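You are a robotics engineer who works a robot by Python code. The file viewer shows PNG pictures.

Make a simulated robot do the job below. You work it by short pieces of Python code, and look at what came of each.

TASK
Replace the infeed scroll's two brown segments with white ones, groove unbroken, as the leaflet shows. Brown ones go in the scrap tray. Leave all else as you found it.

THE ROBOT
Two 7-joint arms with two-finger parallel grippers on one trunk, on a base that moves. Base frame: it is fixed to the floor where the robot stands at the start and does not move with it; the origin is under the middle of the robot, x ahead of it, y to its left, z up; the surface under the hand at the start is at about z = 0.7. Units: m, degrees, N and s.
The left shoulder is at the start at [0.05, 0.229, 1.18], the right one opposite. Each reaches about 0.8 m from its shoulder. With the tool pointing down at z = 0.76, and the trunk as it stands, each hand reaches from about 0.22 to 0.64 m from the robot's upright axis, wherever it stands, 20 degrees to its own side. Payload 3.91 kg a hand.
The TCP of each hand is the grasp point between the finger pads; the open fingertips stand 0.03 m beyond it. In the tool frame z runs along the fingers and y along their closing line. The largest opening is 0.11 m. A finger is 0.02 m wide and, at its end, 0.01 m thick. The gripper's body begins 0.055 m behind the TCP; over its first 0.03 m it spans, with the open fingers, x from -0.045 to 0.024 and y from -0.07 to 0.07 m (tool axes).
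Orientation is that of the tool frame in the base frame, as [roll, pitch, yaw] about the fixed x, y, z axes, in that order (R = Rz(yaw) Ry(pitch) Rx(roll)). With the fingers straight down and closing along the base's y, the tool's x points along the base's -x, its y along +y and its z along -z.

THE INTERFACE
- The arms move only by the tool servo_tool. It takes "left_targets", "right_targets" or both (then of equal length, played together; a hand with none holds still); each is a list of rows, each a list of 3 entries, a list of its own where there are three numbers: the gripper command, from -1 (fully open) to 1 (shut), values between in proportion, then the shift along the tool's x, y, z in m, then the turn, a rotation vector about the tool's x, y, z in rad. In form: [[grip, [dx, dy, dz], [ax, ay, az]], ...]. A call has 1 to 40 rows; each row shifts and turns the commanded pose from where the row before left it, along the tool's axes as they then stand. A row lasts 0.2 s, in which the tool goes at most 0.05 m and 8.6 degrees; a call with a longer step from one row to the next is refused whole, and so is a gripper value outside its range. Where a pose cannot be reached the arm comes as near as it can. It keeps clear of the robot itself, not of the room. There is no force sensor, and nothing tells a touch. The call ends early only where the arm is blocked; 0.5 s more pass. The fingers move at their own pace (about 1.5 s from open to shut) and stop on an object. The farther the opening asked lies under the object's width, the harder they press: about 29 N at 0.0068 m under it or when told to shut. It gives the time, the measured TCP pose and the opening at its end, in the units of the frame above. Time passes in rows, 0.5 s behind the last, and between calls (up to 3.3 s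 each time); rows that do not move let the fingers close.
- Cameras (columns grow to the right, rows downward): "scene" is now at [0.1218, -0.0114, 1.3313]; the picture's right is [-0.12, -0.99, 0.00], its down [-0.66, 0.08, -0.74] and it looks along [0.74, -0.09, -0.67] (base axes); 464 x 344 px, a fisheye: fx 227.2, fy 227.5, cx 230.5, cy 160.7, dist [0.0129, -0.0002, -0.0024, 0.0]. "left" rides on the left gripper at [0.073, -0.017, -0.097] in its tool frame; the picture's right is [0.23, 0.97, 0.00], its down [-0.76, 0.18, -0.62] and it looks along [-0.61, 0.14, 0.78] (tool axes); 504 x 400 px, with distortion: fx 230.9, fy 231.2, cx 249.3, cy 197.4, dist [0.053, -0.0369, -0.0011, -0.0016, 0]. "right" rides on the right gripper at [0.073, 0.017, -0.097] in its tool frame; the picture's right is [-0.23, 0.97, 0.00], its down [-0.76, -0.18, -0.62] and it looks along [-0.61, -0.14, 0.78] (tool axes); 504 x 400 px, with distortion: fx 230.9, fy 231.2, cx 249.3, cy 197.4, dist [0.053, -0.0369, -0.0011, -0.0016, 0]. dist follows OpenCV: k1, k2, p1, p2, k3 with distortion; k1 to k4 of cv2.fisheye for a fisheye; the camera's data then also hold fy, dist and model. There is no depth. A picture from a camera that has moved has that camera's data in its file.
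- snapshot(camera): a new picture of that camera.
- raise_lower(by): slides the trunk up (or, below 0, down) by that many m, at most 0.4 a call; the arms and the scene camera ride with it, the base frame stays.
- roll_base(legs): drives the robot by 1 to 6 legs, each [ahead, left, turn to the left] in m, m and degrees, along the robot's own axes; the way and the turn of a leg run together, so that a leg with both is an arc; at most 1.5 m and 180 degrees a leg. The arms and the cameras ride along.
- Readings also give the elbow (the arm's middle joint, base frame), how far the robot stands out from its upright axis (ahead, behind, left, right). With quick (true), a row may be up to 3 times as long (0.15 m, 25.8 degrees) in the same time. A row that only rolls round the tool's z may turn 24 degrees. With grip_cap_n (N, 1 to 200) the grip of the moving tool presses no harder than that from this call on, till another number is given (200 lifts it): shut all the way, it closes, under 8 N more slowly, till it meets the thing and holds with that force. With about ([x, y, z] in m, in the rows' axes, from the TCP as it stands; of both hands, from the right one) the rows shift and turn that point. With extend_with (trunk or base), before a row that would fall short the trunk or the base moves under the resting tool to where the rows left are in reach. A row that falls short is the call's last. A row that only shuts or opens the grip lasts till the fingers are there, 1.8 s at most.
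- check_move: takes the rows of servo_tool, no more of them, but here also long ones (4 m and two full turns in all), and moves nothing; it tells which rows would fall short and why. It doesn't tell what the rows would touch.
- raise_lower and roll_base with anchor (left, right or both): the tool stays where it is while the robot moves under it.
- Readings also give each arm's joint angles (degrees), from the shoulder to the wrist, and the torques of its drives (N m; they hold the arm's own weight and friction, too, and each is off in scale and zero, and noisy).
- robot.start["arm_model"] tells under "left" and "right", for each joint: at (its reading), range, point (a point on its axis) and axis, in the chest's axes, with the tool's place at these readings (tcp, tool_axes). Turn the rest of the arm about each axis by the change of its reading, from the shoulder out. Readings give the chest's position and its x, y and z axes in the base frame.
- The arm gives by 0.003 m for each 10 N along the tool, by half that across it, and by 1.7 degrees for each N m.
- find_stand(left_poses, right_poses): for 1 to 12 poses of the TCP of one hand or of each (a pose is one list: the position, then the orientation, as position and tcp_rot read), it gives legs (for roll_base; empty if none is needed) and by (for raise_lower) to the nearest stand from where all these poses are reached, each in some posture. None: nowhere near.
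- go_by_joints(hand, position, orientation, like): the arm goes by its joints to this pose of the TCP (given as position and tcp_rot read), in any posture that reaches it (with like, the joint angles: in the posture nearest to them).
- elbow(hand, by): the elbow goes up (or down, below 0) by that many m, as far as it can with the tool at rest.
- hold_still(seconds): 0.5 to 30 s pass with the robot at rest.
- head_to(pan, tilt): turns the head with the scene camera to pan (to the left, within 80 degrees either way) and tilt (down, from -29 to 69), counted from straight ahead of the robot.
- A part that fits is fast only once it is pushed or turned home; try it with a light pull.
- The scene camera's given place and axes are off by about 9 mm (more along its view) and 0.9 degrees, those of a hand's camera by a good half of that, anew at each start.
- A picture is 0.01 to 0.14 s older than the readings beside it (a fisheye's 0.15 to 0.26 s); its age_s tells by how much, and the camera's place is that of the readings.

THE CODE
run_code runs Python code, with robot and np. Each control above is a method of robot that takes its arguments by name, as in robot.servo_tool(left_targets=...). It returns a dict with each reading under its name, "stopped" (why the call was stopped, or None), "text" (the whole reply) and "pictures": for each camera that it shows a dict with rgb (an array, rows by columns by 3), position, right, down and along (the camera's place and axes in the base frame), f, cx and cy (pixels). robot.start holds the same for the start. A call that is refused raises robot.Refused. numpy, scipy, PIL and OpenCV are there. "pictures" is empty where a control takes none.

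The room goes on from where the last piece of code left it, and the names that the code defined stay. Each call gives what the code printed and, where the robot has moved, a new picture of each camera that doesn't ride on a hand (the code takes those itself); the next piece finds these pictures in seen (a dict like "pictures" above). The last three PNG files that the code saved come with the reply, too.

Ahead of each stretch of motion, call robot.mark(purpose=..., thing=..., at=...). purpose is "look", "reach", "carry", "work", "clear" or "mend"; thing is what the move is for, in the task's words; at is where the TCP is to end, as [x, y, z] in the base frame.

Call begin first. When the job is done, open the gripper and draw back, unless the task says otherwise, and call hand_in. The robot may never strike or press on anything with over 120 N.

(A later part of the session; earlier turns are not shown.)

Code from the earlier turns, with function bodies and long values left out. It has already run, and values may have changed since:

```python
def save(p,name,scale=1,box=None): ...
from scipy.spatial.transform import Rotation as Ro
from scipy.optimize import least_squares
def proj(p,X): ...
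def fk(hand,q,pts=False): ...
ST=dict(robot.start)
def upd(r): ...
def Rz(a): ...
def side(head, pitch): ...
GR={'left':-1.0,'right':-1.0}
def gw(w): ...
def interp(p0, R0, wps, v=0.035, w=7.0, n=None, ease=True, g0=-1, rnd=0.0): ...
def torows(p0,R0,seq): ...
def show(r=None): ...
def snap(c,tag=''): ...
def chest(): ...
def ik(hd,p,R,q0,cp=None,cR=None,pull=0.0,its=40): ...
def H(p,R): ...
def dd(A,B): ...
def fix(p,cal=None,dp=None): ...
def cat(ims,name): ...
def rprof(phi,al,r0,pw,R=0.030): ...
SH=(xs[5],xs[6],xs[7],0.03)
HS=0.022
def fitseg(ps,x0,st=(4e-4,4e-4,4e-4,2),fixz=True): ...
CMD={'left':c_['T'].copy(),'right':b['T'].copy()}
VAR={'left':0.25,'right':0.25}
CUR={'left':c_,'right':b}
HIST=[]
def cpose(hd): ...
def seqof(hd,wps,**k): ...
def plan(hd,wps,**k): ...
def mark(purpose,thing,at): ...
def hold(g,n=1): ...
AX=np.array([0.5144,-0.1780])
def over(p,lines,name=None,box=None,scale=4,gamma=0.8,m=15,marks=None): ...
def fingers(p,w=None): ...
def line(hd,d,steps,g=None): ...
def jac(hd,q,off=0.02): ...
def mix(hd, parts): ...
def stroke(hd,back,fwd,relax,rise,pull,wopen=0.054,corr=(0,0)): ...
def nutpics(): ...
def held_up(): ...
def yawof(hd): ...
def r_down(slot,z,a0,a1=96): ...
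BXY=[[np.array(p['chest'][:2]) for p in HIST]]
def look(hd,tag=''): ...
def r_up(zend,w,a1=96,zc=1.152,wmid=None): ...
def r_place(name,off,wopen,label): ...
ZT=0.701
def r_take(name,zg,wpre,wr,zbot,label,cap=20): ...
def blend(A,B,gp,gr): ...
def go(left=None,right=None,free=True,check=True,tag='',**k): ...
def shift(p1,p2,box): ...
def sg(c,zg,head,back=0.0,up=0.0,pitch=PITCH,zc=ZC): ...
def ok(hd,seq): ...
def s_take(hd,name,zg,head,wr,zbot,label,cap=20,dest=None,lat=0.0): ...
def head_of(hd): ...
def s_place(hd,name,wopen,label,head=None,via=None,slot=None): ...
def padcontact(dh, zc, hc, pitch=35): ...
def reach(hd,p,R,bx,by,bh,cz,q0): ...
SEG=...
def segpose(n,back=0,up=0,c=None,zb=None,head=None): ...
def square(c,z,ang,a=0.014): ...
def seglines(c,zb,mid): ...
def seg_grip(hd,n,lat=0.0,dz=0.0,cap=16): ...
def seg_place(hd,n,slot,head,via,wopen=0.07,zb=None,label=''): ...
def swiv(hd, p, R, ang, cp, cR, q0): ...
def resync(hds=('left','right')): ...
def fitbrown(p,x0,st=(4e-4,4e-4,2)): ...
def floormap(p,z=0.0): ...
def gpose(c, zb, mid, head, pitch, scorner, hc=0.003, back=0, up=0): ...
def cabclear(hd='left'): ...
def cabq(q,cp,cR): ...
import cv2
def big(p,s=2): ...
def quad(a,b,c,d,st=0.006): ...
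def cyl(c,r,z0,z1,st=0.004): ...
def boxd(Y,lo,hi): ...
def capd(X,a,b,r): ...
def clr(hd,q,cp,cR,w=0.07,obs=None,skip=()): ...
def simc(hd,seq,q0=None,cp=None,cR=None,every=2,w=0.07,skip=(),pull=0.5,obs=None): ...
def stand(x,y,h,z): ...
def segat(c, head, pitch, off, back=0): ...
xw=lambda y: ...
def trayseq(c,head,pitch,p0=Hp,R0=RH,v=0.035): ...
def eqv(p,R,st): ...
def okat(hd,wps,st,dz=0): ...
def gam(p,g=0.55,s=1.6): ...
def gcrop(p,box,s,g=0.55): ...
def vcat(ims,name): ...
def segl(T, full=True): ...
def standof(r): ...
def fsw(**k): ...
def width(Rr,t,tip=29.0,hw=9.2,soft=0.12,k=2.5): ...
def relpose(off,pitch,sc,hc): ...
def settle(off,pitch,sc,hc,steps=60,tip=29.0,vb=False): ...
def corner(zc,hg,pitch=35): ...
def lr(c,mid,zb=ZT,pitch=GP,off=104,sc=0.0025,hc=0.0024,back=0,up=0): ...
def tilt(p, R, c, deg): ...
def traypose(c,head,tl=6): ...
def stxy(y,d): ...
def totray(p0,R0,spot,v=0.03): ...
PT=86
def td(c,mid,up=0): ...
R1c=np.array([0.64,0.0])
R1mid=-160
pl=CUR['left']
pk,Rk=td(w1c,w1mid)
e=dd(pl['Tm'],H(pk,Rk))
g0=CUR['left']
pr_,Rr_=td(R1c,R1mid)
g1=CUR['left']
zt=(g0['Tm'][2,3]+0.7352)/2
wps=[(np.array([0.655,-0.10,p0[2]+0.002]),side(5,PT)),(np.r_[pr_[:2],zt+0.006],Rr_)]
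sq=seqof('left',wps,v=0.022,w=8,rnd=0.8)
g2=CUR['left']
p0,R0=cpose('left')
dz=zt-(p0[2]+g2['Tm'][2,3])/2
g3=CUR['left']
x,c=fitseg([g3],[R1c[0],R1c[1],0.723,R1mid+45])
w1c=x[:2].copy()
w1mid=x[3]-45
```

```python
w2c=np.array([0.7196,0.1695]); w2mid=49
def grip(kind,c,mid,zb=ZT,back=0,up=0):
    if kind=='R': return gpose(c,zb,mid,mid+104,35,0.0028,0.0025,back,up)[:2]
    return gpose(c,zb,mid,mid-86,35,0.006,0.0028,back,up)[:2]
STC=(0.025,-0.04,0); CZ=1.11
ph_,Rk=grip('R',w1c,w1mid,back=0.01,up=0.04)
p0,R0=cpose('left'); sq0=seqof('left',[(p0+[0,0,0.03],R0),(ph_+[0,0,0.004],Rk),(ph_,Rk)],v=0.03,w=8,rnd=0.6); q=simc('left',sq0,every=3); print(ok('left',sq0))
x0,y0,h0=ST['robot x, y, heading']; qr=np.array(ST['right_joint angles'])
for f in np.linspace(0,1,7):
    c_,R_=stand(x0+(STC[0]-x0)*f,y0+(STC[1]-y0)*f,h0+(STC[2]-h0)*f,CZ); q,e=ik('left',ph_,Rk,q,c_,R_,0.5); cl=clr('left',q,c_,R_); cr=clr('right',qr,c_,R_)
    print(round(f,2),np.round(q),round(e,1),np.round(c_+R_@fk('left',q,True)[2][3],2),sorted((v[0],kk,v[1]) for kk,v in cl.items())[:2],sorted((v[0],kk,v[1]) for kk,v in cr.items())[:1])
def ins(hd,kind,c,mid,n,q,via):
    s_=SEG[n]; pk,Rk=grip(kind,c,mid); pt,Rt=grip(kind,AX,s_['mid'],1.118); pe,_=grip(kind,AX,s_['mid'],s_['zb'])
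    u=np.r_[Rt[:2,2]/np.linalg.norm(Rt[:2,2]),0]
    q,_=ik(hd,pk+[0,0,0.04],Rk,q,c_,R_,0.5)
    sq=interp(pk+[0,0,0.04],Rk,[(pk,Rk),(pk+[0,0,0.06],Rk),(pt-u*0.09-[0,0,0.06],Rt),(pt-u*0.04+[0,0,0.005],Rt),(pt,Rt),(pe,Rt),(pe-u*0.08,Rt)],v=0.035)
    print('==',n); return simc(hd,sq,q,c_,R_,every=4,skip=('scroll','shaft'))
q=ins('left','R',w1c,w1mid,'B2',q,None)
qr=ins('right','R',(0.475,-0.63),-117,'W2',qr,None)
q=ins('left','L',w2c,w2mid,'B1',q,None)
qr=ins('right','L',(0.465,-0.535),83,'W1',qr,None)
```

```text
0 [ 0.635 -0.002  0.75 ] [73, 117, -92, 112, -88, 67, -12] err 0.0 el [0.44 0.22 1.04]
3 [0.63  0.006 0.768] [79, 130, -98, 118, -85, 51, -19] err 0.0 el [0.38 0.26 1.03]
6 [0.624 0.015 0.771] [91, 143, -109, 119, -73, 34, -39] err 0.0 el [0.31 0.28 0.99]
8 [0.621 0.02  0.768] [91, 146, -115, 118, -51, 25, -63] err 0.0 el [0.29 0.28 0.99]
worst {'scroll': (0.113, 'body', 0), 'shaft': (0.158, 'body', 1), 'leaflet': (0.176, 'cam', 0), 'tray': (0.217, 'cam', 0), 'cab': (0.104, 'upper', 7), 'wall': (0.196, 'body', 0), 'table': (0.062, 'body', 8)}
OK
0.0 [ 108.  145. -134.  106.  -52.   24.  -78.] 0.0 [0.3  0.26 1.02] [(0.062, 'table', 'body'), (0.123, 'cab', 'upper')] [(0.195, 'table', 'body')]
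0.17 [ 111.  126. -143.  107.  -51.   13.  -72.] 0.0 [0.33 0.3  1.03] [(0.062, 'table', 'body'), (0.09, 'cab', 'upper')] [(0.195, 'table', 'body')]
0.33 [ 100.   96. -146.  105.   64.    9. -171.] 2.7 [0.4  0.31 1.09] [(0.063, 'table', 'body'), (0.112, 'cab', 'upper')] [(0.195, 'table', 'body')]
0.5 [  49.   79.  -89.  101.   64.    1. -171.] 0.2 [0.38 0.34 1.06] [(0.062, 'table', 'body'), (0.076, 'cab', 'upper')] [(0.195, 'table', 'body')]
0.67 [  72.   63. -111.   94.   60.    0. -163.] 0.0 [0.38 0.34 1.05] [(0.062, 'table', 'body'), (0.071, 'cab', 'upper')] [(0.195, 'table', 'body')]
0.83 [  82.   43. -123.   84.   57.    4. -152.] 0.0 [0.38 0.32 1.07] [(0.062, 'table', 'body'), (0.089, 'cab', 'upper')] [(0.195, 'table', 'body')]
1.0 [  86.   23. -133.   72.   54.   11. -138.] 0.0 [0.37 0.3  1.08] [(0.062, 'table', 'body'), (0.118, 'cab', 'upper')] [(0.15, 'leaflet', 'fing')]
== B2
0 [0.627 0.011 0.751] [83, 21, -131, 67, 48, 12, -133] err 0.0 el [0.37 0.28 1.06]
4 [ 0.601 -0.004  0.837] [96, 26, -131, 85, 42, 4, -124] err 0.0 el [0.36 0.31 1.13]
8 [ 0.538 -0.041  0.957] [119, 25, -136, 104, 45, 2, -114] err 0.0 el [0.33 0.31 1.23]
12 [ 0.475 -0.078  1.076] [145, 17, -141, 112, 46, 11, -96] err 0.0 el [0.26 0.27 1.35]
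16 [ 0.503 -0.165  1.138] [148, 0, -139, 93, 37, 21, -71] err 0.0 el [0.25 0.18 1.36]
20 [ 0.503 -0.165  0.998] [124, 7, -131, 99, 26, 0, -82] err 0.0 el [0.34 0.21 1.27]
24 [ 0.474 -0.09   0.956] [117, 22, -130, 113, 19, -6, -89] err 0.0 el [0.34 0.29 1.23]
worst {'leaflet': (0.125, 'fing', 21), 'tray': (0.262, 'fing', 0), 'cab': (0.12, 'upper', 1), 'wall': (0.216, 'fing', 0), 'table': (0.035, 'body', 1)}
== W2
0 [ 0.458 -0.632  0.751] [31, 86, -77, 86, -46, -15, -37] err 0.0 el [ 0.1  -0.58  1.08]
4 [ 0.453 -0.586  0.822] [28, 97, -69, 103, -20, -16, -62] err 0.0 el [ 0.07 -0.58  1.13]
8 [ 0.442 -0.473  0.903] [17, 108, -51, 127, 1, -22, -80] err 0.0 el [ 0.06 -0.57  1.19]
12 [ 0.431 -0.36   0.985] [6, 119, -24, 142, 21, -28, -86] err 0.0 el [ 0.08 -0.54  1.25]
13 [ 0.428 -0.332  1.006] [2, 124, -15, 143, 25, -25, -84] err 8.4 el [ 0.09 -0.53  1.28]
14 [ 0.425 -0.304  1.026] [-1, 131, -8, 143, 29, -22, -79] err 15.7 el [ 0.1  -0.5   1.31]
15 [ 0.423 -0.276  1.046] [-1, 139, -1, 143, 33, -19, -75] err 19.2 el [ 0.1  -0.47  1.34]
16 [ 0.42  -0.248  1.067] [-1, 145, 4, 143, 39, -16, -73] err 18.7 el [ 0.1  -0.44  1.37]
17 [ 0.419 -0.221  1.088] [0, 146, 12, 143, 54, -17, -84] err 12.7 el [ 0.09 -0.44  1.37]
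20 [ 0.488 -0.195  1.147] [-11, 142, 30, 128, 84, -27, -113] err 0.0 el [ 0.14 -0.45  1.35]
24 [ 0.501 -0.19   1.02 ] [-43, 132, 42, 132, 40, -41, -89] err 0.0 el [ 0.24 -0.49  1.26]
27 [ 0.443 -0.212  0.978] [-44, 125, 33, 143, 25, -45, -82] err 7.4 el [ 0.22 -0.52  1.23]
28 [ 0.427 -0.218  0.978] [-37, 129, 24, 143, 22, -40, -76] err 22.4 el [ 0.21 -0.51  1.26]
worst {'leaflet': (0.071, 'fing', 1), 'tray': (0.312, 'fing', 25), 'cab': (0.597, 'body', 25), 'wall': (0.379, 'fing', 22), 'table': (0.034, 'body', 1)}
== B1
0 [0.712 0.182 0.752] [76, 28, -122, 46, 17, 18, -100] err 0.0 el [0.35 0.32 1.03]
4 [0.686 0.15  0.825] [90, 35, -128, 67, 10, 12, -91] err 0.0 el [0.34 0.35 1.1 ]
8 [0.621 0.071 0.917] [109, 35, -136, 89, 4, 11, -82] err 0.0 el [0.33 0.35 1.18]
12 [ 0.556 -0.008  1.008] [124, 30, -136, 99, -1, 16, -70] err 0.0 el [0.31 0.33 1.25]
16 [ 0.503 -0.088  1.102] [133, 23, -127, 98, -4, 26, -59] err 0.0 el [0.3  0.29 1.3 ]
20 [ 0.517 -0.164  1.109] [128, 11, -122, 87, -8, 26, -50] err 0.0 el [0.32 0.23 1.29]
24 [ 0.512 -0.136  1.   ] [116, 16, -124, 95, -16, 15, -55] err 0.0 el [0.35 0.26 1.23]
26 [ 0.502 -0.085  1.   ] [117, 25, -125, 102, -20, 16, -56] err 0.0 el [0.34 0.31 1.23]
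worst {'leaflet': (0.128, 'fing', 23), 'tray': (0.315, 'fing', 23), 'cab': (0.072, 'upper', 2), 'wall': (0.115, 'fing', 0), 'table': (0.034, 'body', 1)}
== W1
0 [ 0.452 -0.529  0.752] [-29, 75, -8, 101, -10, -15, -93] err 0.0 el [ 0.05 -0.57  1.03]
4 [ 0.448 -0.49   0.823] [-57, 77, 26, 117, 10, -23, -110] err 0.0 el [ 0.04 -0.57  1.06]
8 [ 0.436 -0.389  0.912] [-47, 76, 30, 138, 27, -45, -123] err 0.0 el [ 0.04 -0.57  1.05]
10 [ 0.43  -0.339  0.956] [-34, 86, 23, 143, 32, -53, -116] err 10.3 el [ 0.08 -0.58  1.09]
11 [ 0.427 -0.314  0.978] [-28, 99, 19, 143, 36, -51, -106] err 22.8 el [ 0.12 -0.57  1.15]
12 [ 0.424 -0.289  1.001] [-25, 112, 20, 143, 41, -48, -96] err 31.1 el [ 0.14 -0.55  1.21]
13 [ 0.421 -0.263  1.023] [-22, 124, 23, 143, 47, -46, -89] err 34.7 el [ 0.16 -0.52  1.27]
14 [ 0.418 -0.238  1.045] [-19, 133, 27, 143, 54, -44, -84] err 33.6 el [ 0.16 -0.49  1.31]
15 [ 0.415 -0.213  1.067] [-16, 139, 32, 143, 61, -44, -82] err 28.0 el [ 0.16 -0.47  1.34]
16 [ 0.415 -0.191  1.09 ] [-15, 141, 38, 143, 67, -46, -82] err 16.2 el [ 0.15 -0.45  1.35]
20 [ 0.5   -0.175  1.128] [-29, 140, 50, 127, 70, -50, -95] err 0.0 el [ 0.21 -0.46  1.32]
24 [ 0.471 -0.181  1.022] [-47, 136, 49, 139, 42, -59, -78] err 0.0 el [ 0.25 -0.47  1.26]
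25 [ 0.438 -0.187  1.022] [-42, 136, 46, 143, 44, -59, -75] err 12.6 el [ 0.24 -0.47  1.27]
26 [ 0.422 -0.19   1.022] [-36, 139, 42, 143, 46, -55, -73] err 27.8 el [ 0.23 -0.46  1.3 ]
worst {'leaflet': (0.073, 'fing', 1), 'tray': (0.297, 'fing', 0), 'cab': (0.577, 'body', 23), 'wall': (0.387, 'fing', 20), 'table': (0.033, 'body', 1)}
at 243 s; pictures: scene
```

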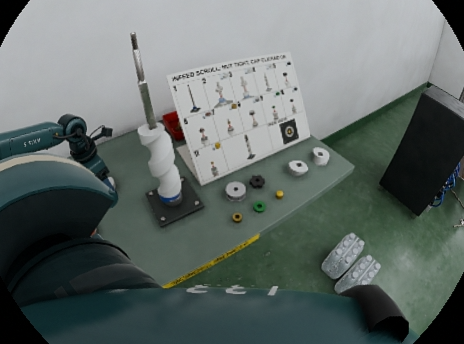

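```python
for i,p in enumerate(HIST):
    if p['cam']=='right' and i in(12,13,14,20,21,24,26,29,31,35,38,47,50,53,54,57,61,64,65,69,73,77): print(i,p['tag'],p['q'].round().astype(int).tolist(),np.round(p['chest'][2],2))
STC=(0.0,-0.02,0); CZ=1.07
pd,Rd=gpose(w1c,ZT,w1mid,-58,62,0.0,0.0025,0.005,0.04)[:2]
p0,R0=cpose('left'); sq0=seqof('left',[(p0+[0,0,0.028],R0),(pd,Rd)],v=0.03,w=8,rnd=0.6); q=simc('left',sq0,every=3); print(ok('left',sq0))
qr=np.array(ST['right_joint angles'])
for f in np.linspace(0,1,13):
    c_,R_=stand(x0+(STC[0]-x0)*f,y0+(STC[1]-y0)*f,h0+(STC[2]-h0)*f,CZ); q,e=ik('left',pd,Rd,q,c_,R_,0.5); cl=clr('left',q,c_,R_); cr=clr('right',qr,c_,R_)
    print(round(f,2),np.round(q),round(e,1),np.round(c_+R_@fk('left',q,True)[2][3],2),sorted((v[0],kk,v[1]) for kk,v in cl.items())[:2],sorted((v[0],kk,v[1]) for kk,v in cr.items())[:1])
q=simc('left',interp(pd,Rd,[(ph_,Rk)],w=5),q,c_,R_,every=2)
def ins(hd,kind,c,mid,n,q,via):
    s_=SEG[n]; pk,Rk=grip(kind,c,mid); pt,Rt=grip(kind,AX,s_['mid'],1.118); pe,_=grip(kind,AX,s_['mid'],s_['zb'])
    u=np.r_[Rt[:2,2]/np.linalg.norm(Rt[:2,2]),0]
    q,_=ik(hd,pk+[0,0,0.04],Rk,q,c_,R_,0.5); via=np.array(via)
    sq=interp(pk+[0,0,0.04],Rk,[(pk,Rk),(pk+[0,0,0.06],Rk),(pt+via-[0,0,0.08],Rt),(pt+via*0.5+[0,0,0.005],Rt),(pt,Rt),(pe,Rt),(pe-u*0.055+[0,0,0.03],Rt)],v=0.035)
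    print('==',n); return simc(hd,sq,q,c_,R_,every=3,skip=('scroll','shaft'))
q=ins('left','R',w1c,w1mid,'B2',q,(0.03,0.1,0))
qr=ins('right','R',(0.475,-0.63),-117,'W2',qr,(-0.01,-0.12,0))
q=ins('left','L',w2c,w2mid,'B1',q,(0.03,0.1,0))
qr=ins('right','L',(0.465,-0.535),83,'W1',qr,(-0.01,-0.12,0))
```

```text
12 nut 322 [88, 36, -80, 88, -92, 98, -158] 1.27
13 nut 646 [87, 36, -80, 88, -93, 99, -158] 1.27
14 nut 946 [87, 36, -80, 88, -93, 99, -158] 1.27
20 nut free [48, 40, -85, 47, -99, 52, -87] 1.27
21 washer hover [85, 36, -78, 87, -94, 99, -45] 1.27
24 washer low [48, 52, -93, 75, -109, 49, -65] 1.27
26 pulley hover [86, 36, -79, 87, -94, 99, -45] 1.27
29 pulley low [50, 40, -88, 60, -107, 54, -71] 1.27
31 spacer hover [83, 36, -80, 88, -96, 96, -45] 1.27
35 spacer low/bearing hover [48, 48, -94, 80, -116, 52, -54] 1.27
38 bearing pre [43, 94, -73, 118, 8, 23, -119] 1.27
47 disc low/W1 hover [70, 58, -95, 125, 14, -54, -101] 1.27
50 W1 pre [69, 56, -95, 122, 13, -54, -101] 1.27
53 W1 up [86, 60, -88, 129, 38, -63, -112] 1.27
54 W1 low [32, 54, -95, 46, -103, -27, 18] 1.27
57 B1 hover [38, 92, -76, 128, -74, -7, -38] 1.27
61 W2 hover [52, 59, -82, 117, 10, -42, -113] 1.27
64 W2 up [74, 64, -75, 128, 44, -55, -127] 1.27
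65 W2 wait [66, 90, -77, 129, 41, -40, -126] 1.27
69 W2 low/B2 hover [38, 84, -79, 77, -64, -6, -18] 1.07
73 B2 up [45, 102, -73, 102, 39, -13, -118] 1.07
77 B1 way [47, 101, -71, 126, 31, -32, -111] 1.07
0 [ 0.635 -0.002  0.748] [73, 117, -92, 112, -88, 66, -12] err 0.0 el [0.44 0.22 1.04]
3 [0.632 0.004 0.77 ] [78, 127, -95, 117, -85, 55, -15] err 0.0 el [0.39 0.25 1.04]
5 [0.63  0.007 0.774] [81, 133, -99, 119, -83, 46, -20] err 0.0 el [0.36 0.27 1.03]
worst {'scroll': (0.113, 'body', 0), 'shaft': (0.158, 'body', 1), 'leaflet': (0.176, 'cam', 0), 'tray': (0.216, 'cam', 0), 'cab': (0.131, 'upper', 5), 'wall': (0.196, 'body', 0), 'table': (0.098, 'body', 0)}
OK
0.0 [  82.  128. -113.  114.  -87.   34.  -20.] 0.0 [0.38 0.25 1.09] [(0.101, 'table', 'body'), (0.131, 'scroll', 'body')] [(0.155, 'table', 'body')]
0.08 [  81.  119. -111.  114.  -91.   35.  -14.] 0.0 [0.39 0.27 1.08] [(0.101, 'table', 'body'), (0.131, 'scroll', 'body')] [(0.155, 'table', 'body')]
0.17 [  81.  110. -109.  112.  -94.   36.   -9.] 0.0 [0.4  0.28 1.08] [(0.101, 'table', 'body'), (0.131, 'scroll', 'body')] [(0.155, 'table', 'body')]
0.25 [  81.  100. -107.  110.  -95.   37.   -5.] 0.0 [0.41 0.29 1.07] [(0.101, 'table', 'body'), (0.121, 'cab', 'upper')] [(0.155, 'table', 'body')]
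0.33 [  81.   91. -105.  107.  -96.   39.   -2.] 0.0 [0.41 0.3  1.06] [(0.101, 'table', 'body'), (0.111, 'cab', 'upper')] [(0.155, 'table', 'body')]
0.42 [  81.   81. -104.  103.  -96.   40.   -1.] 0.0 [0.42 0.31 1.06] [(0.101, 'table', 'body'), (0.104, 'cab', 'upper')] [(0.155, 'table', 'body')]
0.5 [  81.   72. -102.   99.  -96.   42.   -1.] 0.0 [0.41 0.31 1.05] [(0.099, 'cab', 'upper'), (0.101, 'table', 'body')] [(0.155, 'table', 'body')]
0.58 [  81.   62. -101.   93.  -95.   43.   -2.] 0.0 [0.41 0.31 1.04] [(0.097, 'cab', 'upper'), (0.101, 'table', 'body')] [(0.155, 'table', 'body')]
0.67 [  81.   53. -100.   87.  -93.   45.   -4.] 0.0 [0.4  0.31 1.03] [(0.097, 'cab', 'upper'), (0.101, 'table', 'body')] [(0.155, 'table', 'body')]
0.75 [ 80.  43. -98.  81. -91.  46.  -7.] 0.0 [0.39 0.3  1.03] [(0.099, 'cab', 'upper'), (0.101, 'table', 'body')] [(0.155, 'table', 'body')]
0.83 [ 80.  34. -97.  73. -90.  48. -11.] 0.0 [0.38 0.29 1.02] [(0.101, 'table', 'body'), (0.105, 'cab', 'upper')] [(0.155, 'table', 'body')]
0.92 [ 79.  24. -95.  64. -88.  50. -15.] 0.0 [0.37 0.28 1.01] [(0.101, 'table', 'body'), (0.115, 'cab', 'upper')] [(0.155, 'table', 'body')]
1.0 [ 78.  13. -94.  54. -86.  52. -21.] 0.0 [0.35 0.26 1.01] [(0.101, 'table', 'body'), (0.131, 'cab', 'upper')] [(0.15, 'leaflet', 'fing')]
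0 [0.63  0.008 0.774] [77, 15, -93, 56, -86, 49, -21] err 0.0 el [0.35 0.27 1.  ]
2 [0.626 0.012 0.772] [74, 21, -90, 63, -87, 40, -21] err 0.0 el [0.34 0.3  0.99]
4 [0.623 0.017 0.77 ] [69, 25, -87, 67, -87, 31, -25] err 0.0 el [0.32 0.32 0.97]
6 [0.621 0.02  0.768] [64, 27, -83, 69, -84, 25, -31] err 0.0 el [0.31 0.33 0.95]
worst {'scroll': (0.133, 'fing', 0), 'shaft': (0.18, 'body', 0), 'leaflet': (0.22, 'fing', 0), 'tray': (0.265, 'fing', 0), 'cab': (0.054, 'upper', 6), 'wall': (0.213, 'body', 0), 'table': (0.062, 'body', 6)}
== B2
0 [0.627 0.011 0.752] [62, 24, -82, 65, -82, 25, -36] err 0.0 el [0.31 0.32 0.94]
3 [0.621 0.007 0.805] [68, 27, -83, 73, -87, 28, -25] err 0.0 el [0.32 0.33 0.97]
6 [ 0.59  -0.018  0.897] [78, 30, -83, 85, -90, 35, -13] err 0.0 el [0.32 0.35 1.01]
9 [ 0.559 -0.044  0.989] [86, 30, -80, 90, -87, 44, -8] err 0.0 el [0.33 0.35 1.06]
12 [ 0.53  -0.074  1.081] [95, 25, -76, 89, -81, 52, -4] err 0.0 el [0.34 0.32 1.1 ]
15 [ 0.512 -0.133  1.149] [104, 15, -75, 81, -80, 55, 2] err 0.0 el [0.34 0.27 1.15]
18 [ 0.503 -0.165  1.078] [99, 13, -80, 86, -88, 47, 8] err 0.0 el [0.35 0.26 1.12]
21 [ 0.503 -0.165  0.977] [90, 14, -87, 90, -99, 38, 11] err 0.0 el [0.36 0.27 1.07]
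24 [ 0.483 -0.114  0.986] [91, 24, -86, 101, -99, 39, 13] err 0.0 el [0.34 0.32 1.07]
worst {'leaflet': (0.131, 'fing', 21), 'tray': (0.262, 'fing', 0), 'cab': (0.042, 'upper', 6), 'wall': (0.216, 'fing', 0), 'table': (0.033, 'body', 1)}
== W2
0 [ 0.458 -0.632  0.751] [34, 88, -72, 84, -23, -7, -60] err 0.0 el [ 0.07 -0.56  1.05]
3 [ 0.459 -0.618  0.801] [23, 94, -58, 92, 12, -8, -93] err 0.0 el [ 0.06 -0.56  1.08]
6 [ 0.467 -0.54   0.867] [9, 104, -39, 107, 27, -11, -104] err 0.0 el [ 0.06 -0.55  1.13]
9 [ 0.475 -0.463  0.934] [0, 116, -24, 117, 35, -10, -104] err 0.0 el [ 0.07 -0.53  1.2 ]
12 [ 0.483 -0.385  1.   ] [-5, 131, -14, 122, 44, -5, -100] err 0.0 el [ 0.09 -0.48  1.27]
15 [ 0.491 -0.308  1.067] [-5, 146, -5, 121, 16, 5, -59] err 0.1 el [ 0.09 -0.42  1.32]
18 [ 0.496 -0.249  1.15 ] [-3, 146, 13, 115, -46, 19, 12] err 0.0 el [ 0.08 -0.42  1.33]
21 [ 0.501 -0.19   1.103] [-17, 142, 29, 121, -94, 25, 60] err 0.0 el [ 0.14 -0.43  1.3 ]
24 [ 0.501 -0.19   1.001] [-40, 131, 39, 127, -131, 35, 82] err 0.0 el [ 0.2  -0.47  1.22]
27 [ 0.45  -0.209  1.008] [-32, 121, 36, 137, -128, 40, 76] err 0.0 el [ 0.15 -0.51  1.21]
worst {'leaflet': (0.071, 'fing', 1), 'tray': (0.306, 'fing', 5), 'cab': (0.598, 'body', 24), 'wall': (0.379, 'fing', 20), 'table': (0.033, 'body', 1)}
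== B1
0 [0.712 0.182 0.751] [60, 26, -65, 44, -77, 30, -48] err 0.0 el [0.3  0.33 0.93]
3 [0.704 0.169 0.803] [64, 32, -70, 55, -83, 32, -35] err 0.0 el [0.3  0.36 0.96]
6 [0.662 0.106 0.874] [70, 35, -72, 71, -85, 39, -27] err 0.0 el [0.3  0.37 0.99]
9 [0.619 0.043 0.945] [76, 34, -71, 80, -83, 47, -25] err 0.0 el [0.31 0.37 1.01]
12 [ 0.577 -0.02   1.016] [83, 28, -69, 82, -78, 55, -24] err 0.0 el [0.33 0.34 1.04]
15 [ 0.543 -0.08   1.092] [91, 20, -67, 78, -74, 61, -22] err 0.0 el [0.35 0.3  1.09]
18 [ 0.522 -0.148  1.147] [100, 9, -68, 70, -74, 62, -16] err 0.0 el [0.35 0.24 1.13]
21 [ 0.517 -0.164  1.059] [91, 11, -74, 78, -80, 53, -14] err 0.0 el [0.36 0.25 1.08]
24 [ 0.51  -0.125  1.022] [87, 19, -75, 87, -81, 50, -15] err 0.0 el [0.35 0.29 1.06]
25 [ 0.507 -0.11   1.03 ] [88, 21, -74, 89, -80, 51, -15] err 0.0 el [0.35 0.3  1.06]
worst {'leaflet': (0.134, 'fing', 23), 'tray': (0.318, 'fing', 23), 'cab': (0.014, 'upper', 6), 'wall': (0.115, 'fing', 0), 'table': (0.034, 'body', 1)}
== W1
0 [ 0.452 -0.529  0.752] [-30, 75, 3, 100, -153, 15, 50] err 0.0 el [ 0.03 -0.55  0.99]
3 [ 0.454 -0.517  0.803] [-41, 74, 21, 107, -138, 23, 36] err 0.0 el [ 0.01 -0.55  1.  ]
6 [ 0.465 -0.451  0.881] [-35, 75, 27, 120, -132, 38, 35] err 0.0 el [ 0.02 -0.55  1.  ]
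9 [ 0.475 -0.386  0.958] [-27, 88, 28, 127, -126, 46, 44] err 0.0 el [ 0.06 -0.56  1.06]
12 [ 0.486 -0.32   1.035] [-25, 106, 34, 127, -114, 46, 53] err 0.0 el [ 0.11 -0.54  1.15]
15 [ 0.493 -0.259  1.116] [-23, 122, 43, 122, -99, 48, 56] err 0.0 el [ 0.13 -0.5   1.23]
18 [ 0.5   -0.176  1.146] [-28, 137, 53, 117, -97, 51, 67] err 0.0 el [ 0.17 -0.45  1.28]
21 [ 0.5   -0.175  1.044] [-41, 135, 51, 126, -121, 51, 84] err 0.0 el [ 0.21 -0.46  1.24]
24 [ 0.446 -0.185  1.052] [-35, 128, 52, 137, -119, 56, 85] err 0.0 el [ 0.18 -0.48  1.23]
worst {'leaflet': (0.074, 'fing', 1), 'tray': (0.297, 'fing', 0), 'cab': (0.578, 'body', 21), 'wall': (0.387, 'fing', 18), 'table': (0.033, 'body', 1)}
at 243 s; pictures: scene
```

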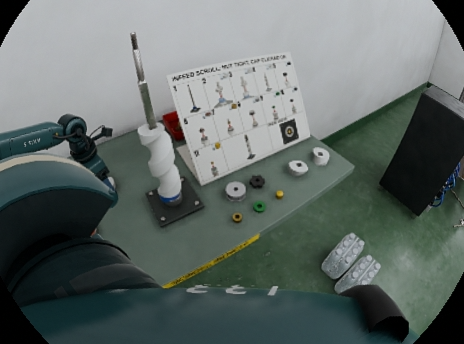

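```python
mark('clear','white spare segment',pd)
go(left=torows(*cpose('left'),sq0),tag='w1 above')
mark('reach','white spare segment, from the stand in front of the scroll',ph_)
r=upd(robot.raise_lower(by=0.075,anchor='left')); print(r['stopped']); show()
def leg(frm,to):
    th=np.radians(to[2]-frm[2]); d=Rz(-frm[2])[:2,:2]@(np.array(to[:2])-frm[:2])
    V=np.eye(2) if abs(th)<1e-6 else np.array([[np.sin(th)/th,-(1-np.cos(th))/th],[(1-np.cos(th))/th,np.sin(th)/th]])
    a_=np.linalg.solve(V,d); return [float(a_[0]),float(a_[1]),float(to[2]-frm[2])]
s0=ST['robot x, y, heading']; Lg=leg(s0,STC); print(Lg)
x,y,h=s0; pts=[]
for i in range(50):
    d=Rz(h+Lg[2]/100)[:2,:2]@np.array(Lg[:2])/50; x+=d[0]; y+=d[1]; h+=Lg[2]/50; pts.append((round(h),round((0.310-0.109*y-x)*0.994,4)))
print(pts[::4])
```

```text
left at [0.6313 0.0058 0.7733] w 0.0703 meas-cmd [ 1.15 -1.67 -1.25  0.18  0.07 -0.11] q [82, 132, -99, 118, -83, 47, -19] tq [-2.38, 1.63, 9.26, -0.72, 0.18, -0.55, -0.09]
t 244.8 chest [0.0407, -0.1077, 1.0008]
None
left [0.6323 0.006  0.7719] [-180.   -27.8  -58.1] w 0.0703 q [  85.  127. -115.  114.  -90.   36.  -19.] el [0.39 0.26 1.08]
right [-0.1036 -0.6981  0.8631] [-179.8  -49.9  -63. ] w 0.0685 q [  46.  101.  -71.  126.   31.  -32. -111.] el [-0.4  -0.42  1.11]
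t 246.5 stopped None chest [0.0423, -0.1075, 1.0742] [0.0408, -0.1102, -57.9]
[-0.08284295017623257, 0.0617749240084931, 57.9]
[(-57, np.float64(0.2792)), (-52, np.float64(0.2781)), (-47, np.float64(0.2777)), (-43, np.float64(0.278)), (-38, np.float64(0.2789)), (-34, np.float64(0.2805)), (-29, np.float64(0.2828)), (-24, np.float64(0.2857)), (-20, np.float64(0.2892)), (-15, np.float64(0.2933)), (-10, np.float64(0.2979)), (-6, np.float64(0.3031)), (-1, np.float64(0.3088))]
at 247 s; pictures: scene
```

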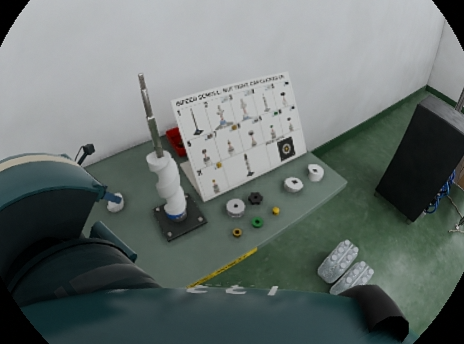

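```python
r=upd(robot.roll_base(legs=[Lg],anchor='left')); print(r['stopped'],r['text'][-160:] if r['stopped'] else '')
r=upd(robot.head_to(pan=-7,tilt=42)); show()
BXY.append([]); resync(); print(cabclear())
```

```text
None 
left [ 0.6297 -0.0026  0.7735] [179.9 -27.7 -59. ] w 0.0703 q [  80.   11. -100.   50.  -78.   48.  -23.] el [0.36 0.25 1.02]
right [ 0.4148 -0.4594  0.8623] [-179.7  -49.8   -5.9] w 0.0685 q [  46.  101.  -71.  126.   31.  -32. -111.] el [ 0.02 -0.55  1.11]
t 256.5 stopped None chest [-0.0021, -0.0153, 1.0752] [-0.0054, -0.0178, -0.9]
left moved [-0.95 -7.3  -0.29  0.17  0.17 -1.02]
right moved [519.02 239.38  73.17   0.1    0.08  42.92]
0.207
at 256 s; pictures: scene
```

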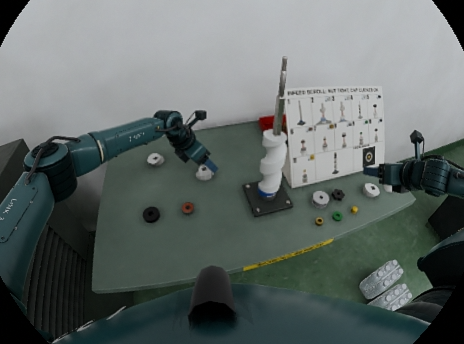

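```python
for hd in('left','right'): CMD[hd]=CUR[hd]['Tm'].copy(); VAR[hd]=0.25
pl=CUR['left']; x,c=fitseg([pl],[w1c[0],w1c[1],0.723,w1mid+45]); print(x,c,w1c,w1mid)
c_,R_=chest()
ph_,Rk=grip('R',w1c,w1mid,back=0.008,up=0.02)
sq=seqof('left',[(ph_+[0,0,0.012],Rk),(ph_,Rk)],v=0.02,w=7); q=simc('left',sq,every=2); print(ok('left',sq))
q=ins('left','R',w1c,w1mid,'B2',q,(0.03,0.1,0))
pk,Rk2=grip('R',(0.475,-0.63),-117)
for ang in(60,45,30):
    qr,E=swiv('right',pk+[0,0,0.04],Rk2,ang,c_,R_,[30,70,-70,80,-20,-20,-60]); print('swivel',ang,np.round(qr),E)
    qr=ins('right','R',(0.475,-0.63),-117,'W2',qr,(-0.01,-0.12,0))
```

```text
[   0.6403    0.0012    0.723  -113.9923] 144.03296 [0.641  0.0013] -160.0597784754106
0 [0.629 0.001 0.772] [80, 14, -100, 55, -80, 45, -22] err 0.0 el [0.35 0.26 1.02]
2 [0.626 0.01  0.766] [74, 22, -96, 63, -81, 32, -24] err 0.0 el [0.34 0.31 0.99]
4 [0.622 0.018 0.757] [66, 27, -88, 67, -78, 22, -35] err 0.0 el [0.31 0.33 0.96]
5 [0.622 0.018 0.748] [64, 26, -87, 66, -77, 22, -37] err 0.0 el [0.31 0.33 0.95]
worst {'scroll': (0.126, 'fing', 0), 'shaft': (0.176, 'body', 0), 'leaflet': (0.213, 'fing', 0), 'tray': (0.259, 'fing', 0), 'cab': (0.059, 'upper', 4), 'wall': (0.214, 'body', 0), 'table': (0.042, 'body', 5)}
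OK
== B2
0 [0.627 0.011 0.752] [65, 25, -87, 64, -77, 22, -37] err 0.0 el [0.32 0.32 0.95]
3 [0.621 0.007 0.805] [71, 28, -90, 72, -83, 24, -25] err 0.0 el [0.32 0.34 0.98]
6 [ 0.59  -0.018  0.897] [81, 31, -90, 85, -87, 31, -12] err 0.0 el [0.33 0.35 1.03]
9 [ 0.559 -0.044  0.989] [90, 31, -86, 91, -84, 39, -7] err 0.0 el [0.33 0.35 1.08]
12 [ 0.53  -0.074  1.081] [99, 27, -81, 90, -78, 48, -4] err 0.0 el [0.34 0.33 1.12]
15 [ 0.512 -0.133  1.149] [107, 16, -80, 82, -77, 52, 2] err 0.0 el [0.34 0.27 1.17]
18 [ 0.503 -0.165  1.078] [102, 14, -86, 86, -86, 43, 9] err 0.0 el [0.35 0.26 1.14]
21 [ 0.503 -0.165  0.977] [93, 15, -92, 90, -97, 34, 13] err 0.0 el [0.36 0.27 1.09]
24 [ 0.483 -0.114  0.986] [94, 25, -92, 101, -98, 35, 15] err 0.0 el [0.34 0.32 1.1 ]
worst {'leaflet': (0.131, 'fing', 21), 'tray': (0.262, 'fing', 0), 'cab': (0.044, 'upper', 5), 'wall': (0.216, 'fing', 0), 'table': (0.033, 'body', 1)}
swivel 60 [ -11.   52.   19.   84.   58.  -36. -188.] [ 0.0246 -0.4921  0.8878]
== W2
0 [ 0.458 -0.632  0.751] [-15, 69, 0, 81, 60, -17, -168] err 0.0 el [ 0.03 -0.53  0.96]
3 [ 0.459 -0.618  0.801] [-30, 78, 11, 90, 57, -17, -154] err 0.0 el [ 0.03 -0.55  1.01]
6 [ 0.467 -0.54   0.867] [-39, 77, 30, 105, 60, -30, -159] err 0.0 el [ 0.01 -0.55  1.02]
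9 [ 0.475 -0.463  0.934] [-35, 80, 35, 115, 65, -40, -158] err 0.0 el [ 0.03 -0.55  1.03]
12 [ 0.483 -0.385  1.   ] [-30, 92, 36, 120, 73, -43, -154] err 0.0 el [ 0.06 -0.55  1.09]
15 [ 0.491 -0.308  1.067] [-27, 107, 39, 120, 86, -40, -151] err 0.0 el [ 0.1  -0.54  1.16]
18 [ 0.496 -0.249  1.15 ] [-25, 122, 48, 115, 96, -44, -145] err 0.0 el [ 0.13 -0.5   1.23]
21 [ 0.501 -0.19   1.103] [-32, 130, 49, 120, 80, -39, -124] err 0.0 el [ 0.16 -0.47  1.25]
24 [ 0.501 -0.19   1.001] [-47, 128, 47, 126, 50, -38, -104] err 0.0 el [ 0.2  -0.48  1.2 ]
27 [ 0.45  -0.209  1.008] [-37, 119, 41, 136, 51, -41, -106] err 0.0 el [ 0.15 -0.51  1.2 ]
worst {'leaflet': (0.071, 'fing', 1), 'tray': (0.306, 'fing', 5), 'cab': (0.598, 'body', 24), 'wall': (0.379, 'fing', 20), 'table': (0.033, 'body', 1)}
swivel 45 [  -5.   43.   26.   84.   54.  -44. -197.] [ 0.0391 -0.4614  0.8522]
== W2
0 [ 0.458 -0.632  0.751] [-15, 69, 0, 81, 60, -17, -168] err 0.0 el [ 0.03 -0.53  0.96]
3 [ 0.459 -0.618  0.801] [-30, 78, 11, 90, 57, -17, -154] err 0.0 el [ 0.03 -0.55  1.01]
6 [ 0.467 -0.54   0.867] [-39, 77, 30, 105, 60, -30, -159] err 0.0 el [ 0.01 -0.55  1.02]
9 [ 0.475 -0.463  0.934] [-35, 80, 35, 115, 65, -40, -158] err 0.0 el [ 0.03 -0.55  1.03]
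12 [ 0.483 -0.385  1.   ] [-30, 92, 36, 120, 73, -43, -154] err 0.0 el [ 0.06 -0.55  1.09]
15 [ 0.491 -0.308  1.067] [-27, 107, 39, 120, 86, -40, -151] err 0.0 el [ 0.1  -0.54  1.16]
18 [ 0.496 -0.249  1.15 ] [-25, 122, 48, 115, 96, -44, -145] err 0.0 el [ 0.13 -0.5   1.23]
21 [ 0.501 -0.19   1.103] [-32, 130, 49, 120, 80, -39, -124] err 0.0 el [ 0.16 -0.47  1.25]
24 [ 0.501 -0.19   1.001] [-47, 128, 47, 126, 50, -38, -104] err 0.0 el [ 0.2  -0.48  1.2 ]
27 [ 0.45  -0.209  1.008] [-37, 119, 41, 136, 51, -41, -106] err 0.0 el [ 0.15 -0.51  1.2 ]
worst {'leaflet': (0.071, 'fing', 1), 'tray': (0.306, 'fing', 5), 'cab': (0.598, 'body', 24), 'wall': (0.379, 'fing', 20), 'table': (0.033, 'body', 1)}
swivel 30 [   1.   34.   34.   84.   49.  -52. -205.] [ 0.063  -0.4282  0.8249]
== W2
0 [ 0.458 -0.632  0.751] [-15, 69, 0, 81, 60, -17, -168] err 0.0 el [ 0.03 -0.53  0.96]
3 [ 0.459 -0.618  0.801] [-30, 78, 11, 90, 57, -17, -154] err 0.0 el [ 0.03 -0.55  1.01]
6 [ 0.467 -0.54   0.867] [-39, 77, 30, 105, 60, -30, -159] err 0.0 el [ 0.01 -0.55  1.02]
9 [ 0.475 -0.463  0.934] [-35, 80, 35, 115, 65, -40, -158] err 0.0 el [ 0.03 -0.55  1.03]
12 [ 0.483 -0.385  1.   ] [-30, 92, 36, 120, 73, -43, -154] err 0.0 el [ 0.06 -0.55  1.09]
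15 [ 0.491 -0.308  1.067] [-27, 107, 39, 120, 86, -40, -151] err 0.0 el [ 0.1  -0.54  1.16]
18 [ 0.496 -0.249  1.15 ] [-25, 122, 48, 115, 96, -44, -145] err 0.0 el [ 0.13 -0.5   1.23]
21 [ 0.501 -0.19   1.103] [-32, 130, 49, 120, 80, -39, -124] err 0.0 el [ 0.16 -0.47  1.25]
24 [ 0.501 -0.19   1.001] [-47, 128, 47, 126, 50, -38, -104] err 0.0 el [ 0.2  -0.48  1.2 ]
27 [ 0.45  -0.209  1.008] [-37, 119, 41, 136, 51, -41, -106] err 0.0 el [ 0.15 -0.51  1.2 ]
worst {'leaflet': (0.071, 'fing', 1), 'tray': (0.306, 'fing', 5), 'cab': (0.598, 'body', 24), 'wall': (0.379, 'fing', 20), 'table': (0.033, 'body', 1)}
at 256 s; pictures: scene
```

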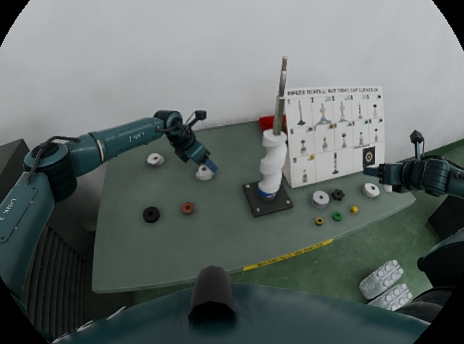

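```python
w1c=np.array([0.6406,0.0012]); w1mid=-159.6
pk,Rk=grip('R',w1c,w1mid); ph_,_=grip('R',w1c,w1mid,back=0.004,up=0.012)
mark('reach','white spare segment',pk)
sq=seqof('left',[(ph_+[-0.003,0.005,0.02],Rk,gw(0.07)),(ph_,Rk,gw(0.07))],v=0.02,w=7)
go(left=torows(*cpose('left'),sq),tag='w1 hover2'); pl=CUR['left']; print(ST['left_elbow'],cabclear())
x,c=fitseg([pl],[w1c[0],w1c[1],0.723,w1mid+45]); print(x,c)
over(pl,segl(H(np.r_[x[:2],ZT],Rz(x[3]-45)))+fingers(pl),'l.png',box=(150,100,360,270),scale=5,gamma=1)
```

```text
left at [0.6242 0.0147 0.7404] w 0.0703 meas-cmd [ 0.17  0.14 -0.08 -0.09 -0.03 -0.26] q [64, 24, -88, 63, -75, 21, -40] tq [15.7, -0.87, 9.03, 0.41, 0.23, -0.6, -0.07]
t 258.1 chest [-0.0021, -0.0153, 1.0752]
[0.313, 0.3169, 0.948] 0.132
[   0.6412    0.0001    0.723  -114.0376] 457.35675
at 258 s; pictures: scene, l.png
```

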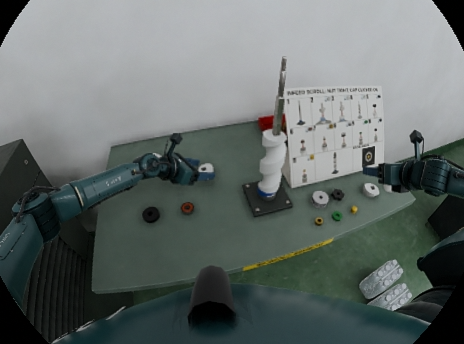

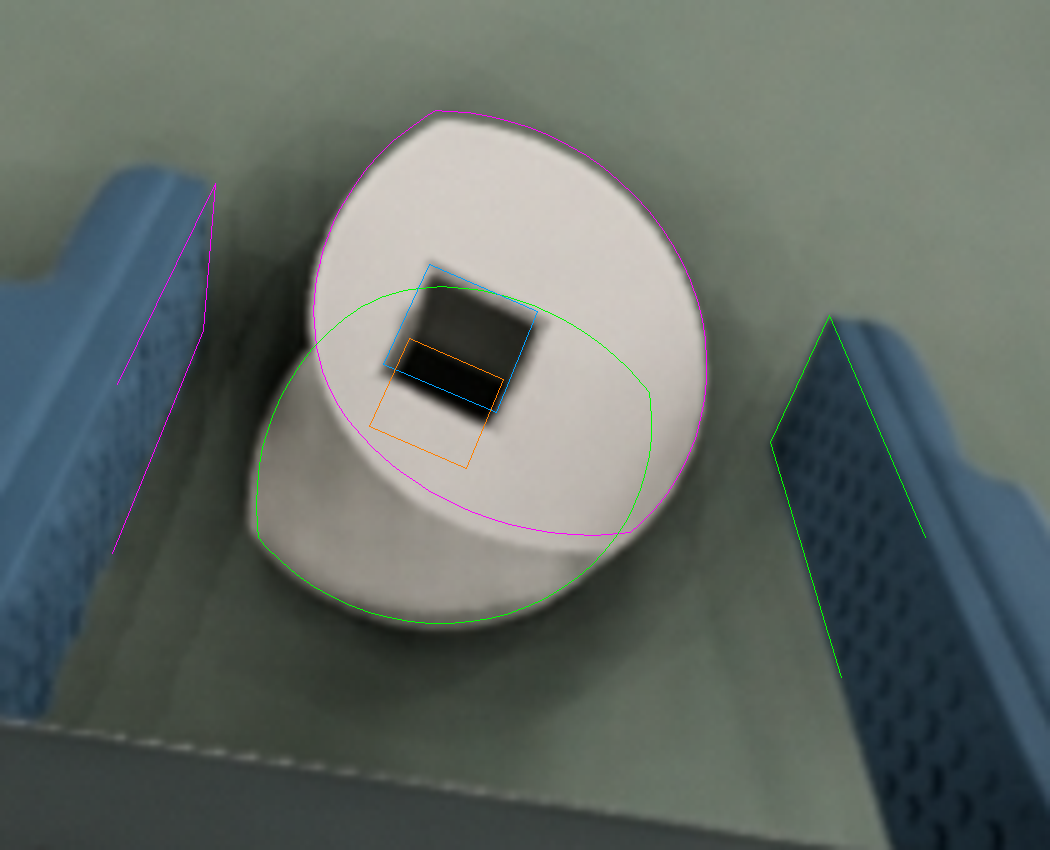

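```python
def dens(P_,st=0.001):
    out=[]
    for a_,b_ in zip(P_[:-1],P_[1:]):
        n=max(1,int(np.linalg.norm(b_-a_)/st)); out+= [a_+(b_-a_)*k/n for k in range(n)]
    return np.array(out)
def sqedges(z,a,ang=0,fr=0.62,n=9):
    out=[]
    for k in range(4):
        M=Rz(ang+90*k); out.append(np.array([M@np.array([a/2,s*a/2*fr,0])+[0,0,z] for s in np.linspace(-1,1,n)]))
    return out
phs=np.arange(-180,180,3.0)
def ring(z): 
    lo=-45+90*z/HS; r=rprof(phs,*SH); return np.c_[r*np.cos(np.radians(phs+lo)),r*np.sin(np.radians(phs+lo)),np.full(len(phs),z)]
from scipy.ndimage import map_coordinates
def edgefit(p,curves_fn,x0,st,w=(3.5,2,1.5),mask=None,feat=None,prior=0.02):
    # curves_fn(x) -> list of 3-D polylines; each is moved onto the nearest strong picture edge
    q=fix(p); f_=p['rgb'].astype(np.float32); g=f_.mean(2) if feat is None else feat(f_); x=np.array(x0,float); st=np.array(st,float)
    for ww in w:
        C=[proj(q,c) for c in curves_fn(x)]; t=np.concatenate([np.gradient(c,axis=0) for c in C]); uv=np.concatenate(C); t/=np.linalg.norm(t,axis=1)[:,None]+1e-12; n=np.c_[t[:,1],-t[:,0]]
        s=np.arange(-ww-0.5,ww+0.51,0.125)
        pr_=np.mean([map_coordinates(g,[uv[:,1,None]+n[:,1,None]*s+k*t[:,1,None],uv[:,0,None]+n[:,0,None]*s+k*t[:,0,None]],order=3,mode='nearest') for k in(-0.8,0,0.8)],axis=0)
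        d=np.abs(pr_[:,8:]-pr_[:,:-8]); ss=s[4:-4]; k=d.argmax(1); mag=d.max(1); ok_=(k>0)&(k<len(ss)-1)&(mag>4)
        if mask is not None: ok_&=mask(uv,x)
        E=uv+n*ss[k][:,None]; wt=np.clip(mag/20,0.3,1)
        f=lambda y:(((np.concatenate([proj(q,c) for c in curves_fn(x+y*st)])-E)*n).sum(1)*wt)[ok_]
        so=least_squares(lambda y:np.r_[f(y),(y+(x-x0)/st)*prior],np.zeros(len(x)),loss='cauchy',f_scale=0.3); x=x+so.x*st
    return x,round(float(np.median(np.abs(so.fun[:-len(x)]))),2),int(ok_.sum()),E[ok_]
def fingermask(p,uv,grow=3):
    q=fix(p); T_=p['T']; m=np.ones(len(uv),bool)
    for s in(-1,1):
        X=np.array([[a_,s*(p['w']/2+b_),c_] for a_ in(-0.0097,0.0097) for b_ in(0,0.012) for c_ in(-0.04,0.03)])@T_[:3,:3].T+T_[:3,3]
        hull=cv2.convexHull(proj(q,X).astype(np.float32)); m&=np.array([cv2.pointPolygonTest(hull,(float(u),float(v)),True)<-grow for u,v in uv])
    return m
def segfit(p,T0,free=(0,1,5),hole=True,extra=None,a0=0.0152):
    q=fix(p); W=lambda P_,T_:P_@T_[:3,:3].T+T_[:3,3]
    def TT(x):
        d=np.zeros(6); d[list(free)]=x[:len(free)]; c=W(np.array([[0,0,HS/2]]),T0)[0]; M=Ro.from_rotvec(np.radians(d[3:])).as_matrix()
        return H(c+d[:3]+M@(T0[:3,3]-c),M@T0[:3,:3])
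    tp,bt=ring(HS),ring(0.0); lay=[proj(q,W(ring(z),T0)).astype(np.float32) for z in np.linspace(0.002,HS,9)]
    vis=np.array([max(cv2.pointPolygonTest(l,(float(u),float(v)),True) for l in lay)<0.3 and cv2.pointPolygonTest(lay[-1],(float(u),float(v)),True)<-3 for u,v in proj(q,W(bt,T0))])
    def cur(x):
        T_=TT(x); return [W(tp,T_),W(bt,T_)]+([W(e,T_) for e in sqedges(HS,x[-1])] if hole else [])
    def mask(uv,x):
        m=fingermask(p,uv); m[len(tp):2*len(tp)]&=vis
        return m if extra is None else m&extra(uv)
    st=[0.001 if k<3 else 2.0 for k in free]+[0.001]
    x,r,n,E=edgefit(p,cur,[0]*len(free)+[a0],st,mask=mask); return TT(x),x,r,n,E
def midof(T_): return np.degrees(np.arctan2(T_[1,0],T_[0,0]))
def tiltof(T_): return np.degrees(T_[:2,2])
Ts,x,r_,n_,E=segfit(pl,H(np.r_[w1c,ZT],Rz(w1mid))); print(Ts[:3,3],midof(Ts),x,r_,n_)
Ts2,x,r_,n_,E=segfit(pl,Ts,free=(0,1,2,3,4,5)); print(Ts2[:3,3],midof(Ts2),tiltof(Ts2),x,r_,n_)
over(pl,segl(Ts)+fingers(pl),'l.png',box=(180,110,330,240),scale=8,gamma=1)
```

```text
[0.6408 0.0012 0.701 ] -162.14047241789092 [ 0.0002  0.     -2.5405  0.0146] 0.38 204
[0.6411 0.0009 0.7009] -161.19363742802423 [-1.4869  1.127 ] [ 0.     -0.0001 -0.0001 -1.1392 -1.478   0.9327  0.0141] 0.25 207
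at 258 s; pictures: l.png
```

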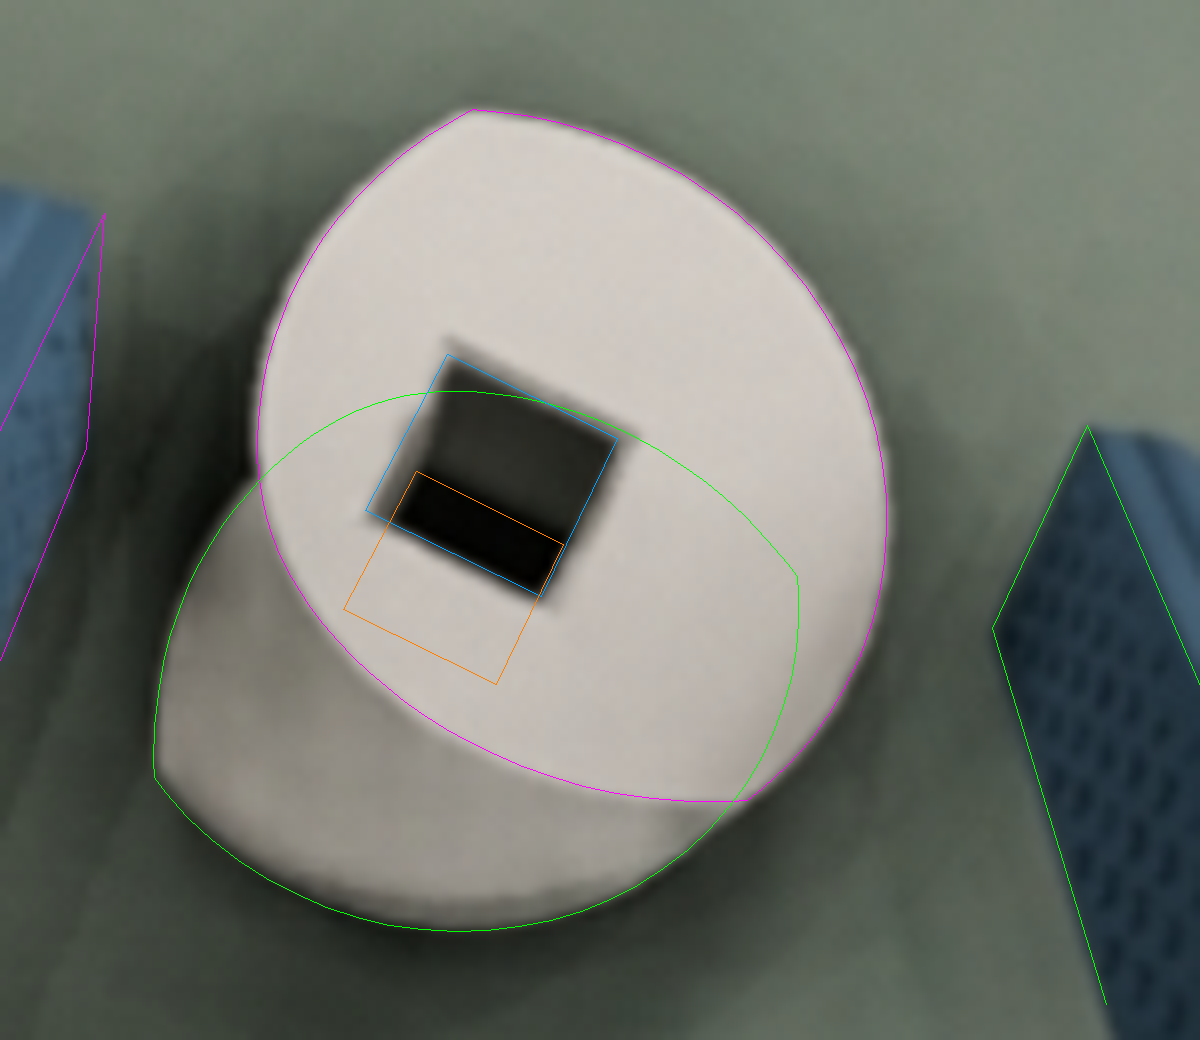

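```python
NEW={}
def pick(hd,name,kind,c,mid,label,dest,cap=14,zb=ZT,wpre=0.067):
    D=NEW[name]={}; pk,Rk=grip(kind,c,mid,zb)
    go(**{hd:plan(hd,[(pk+[0,0,0.0003],Rk,gw(wpre))],v=0.008,ease=False)},tag=name+' pre'); p=D['pre']=CUR[hd]
    Ts,x,r_,n_,E=segfit(p,H(np.r_[c[0],c[1],zb],Rz(mid))); print('seg',Ts[:3,3],midof(Ts),r_,n_); pk,Rk=grip(kind,Ts[:2,3],midof(Ts),zb); e=dd(p['Tm'],H(pk,Rk)); print('to go',e)
    assert np.abs(e[:3]).max()<4 and abs(e[5])<4
    p0,R0=cpose(hd); rows=plan(hd,[(p0+e[:3]/1000*0.8,Rz(e[5]*0.8)@R0)],n=1) if (np.abs(e[:3]).max()>1.1 or abs(e[5])>1.5) else []
    go(**{hd:rows+hold(1.0)},tag=name+' grip',grip_cap_n=cap,free=False); g0=D['grip']=CUR[hd]
    assert 0.046<g0['w']<0.0505
    D['Ts'],x,r_,n_,E=segfit(g0,Ts); print('seg in grip',D['Ts'][:3,3],midof(D['Ts']),r_,n_)
    mark('carry',label,dest)
    go(**{hd:line(hd,(0,0,1),[0.005,0.01,0.007])},tag=name+' lift'); g1=D['lift']=CUR[hd]
    D['G']=np.linalg.inv(g0['T'])@D['Ts']
    for p in(g0,g1):
        T_,x,r_,n_,E=segfit(p,p['T']@D['G'],free=(0,1,2,3,4,5)); print('6dof',np.round(x[:3]*1000,1),np.round(x[3:6],1),r_,n_)
    cat([over(p,segl(p['T']@D['G']),None,box=(170,110,340,250),scale=5.5,gamma=1) for p in(g0,g1)],'l.png')
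w1c=Ts[:2,3].copy(); w1mid=-161.7
pick('left','w1','R',w1c,w1mid,'white spare segment onto the shaft',grip('R',AX,-173,0.9285)[0])
```

```text
left at [0.6275 0.0118 0.7284] w 0.0671 meas-cmd [ 1.46  0.03 -0.74  0.04  0.05 -0.06] q [61, 22, -83, 58, -71, 24, -49] tq [15.92, -0.98, 8.41, 0.76, 0.3, -0.49, -0.05]
t 258.9 chest [-0.0021, -0.0153, 1.0752]
seg [0.641  0.0017 0.701 ] -161.5991983713021 0.34 197
to go [-1.27  0.44  0.44 -0.04 -0.05  0.17]
left at [0.6265 0.0122 0.7287] w 0.0483 meas-cmd [ 0.75  0.03 -0.24 -0.06  0.07 -0.11] q [61, 22, -83, 58, -71, 24, -48] tq [16.1, -0.69, 8.67, 0.92, 0.24, -0.58, -0.03]
t 260.3 chest [-0.0021, -0.0153, 1.0752]
seg in grip [0.641  0.0019 0.701 ] -161.78190816879797 0.48 147
left at [0.6263 0.0122 0.7506] w 0.0482 meas-cmd [-0.43 -0.04 -0.29  0.04  0.18 -0.09] q [64, 24, -86, 62, -73, 24, -42] tq [16.42, 0.02, 9.33, 0.49, 0.32, -0.6, -0.06]
t 261.4 chest [-0.0021, -0.0153, 1.0752]
6dof [ 0.1 -0.6 -1.1] [-1.8 -0.3  0.5] 0.13 148
6dof [ 0.1 -0.5 -1.2] [-1.8 -0.2  0.5] 0.13 148
at 261 s; pictures: scene, l.png
```

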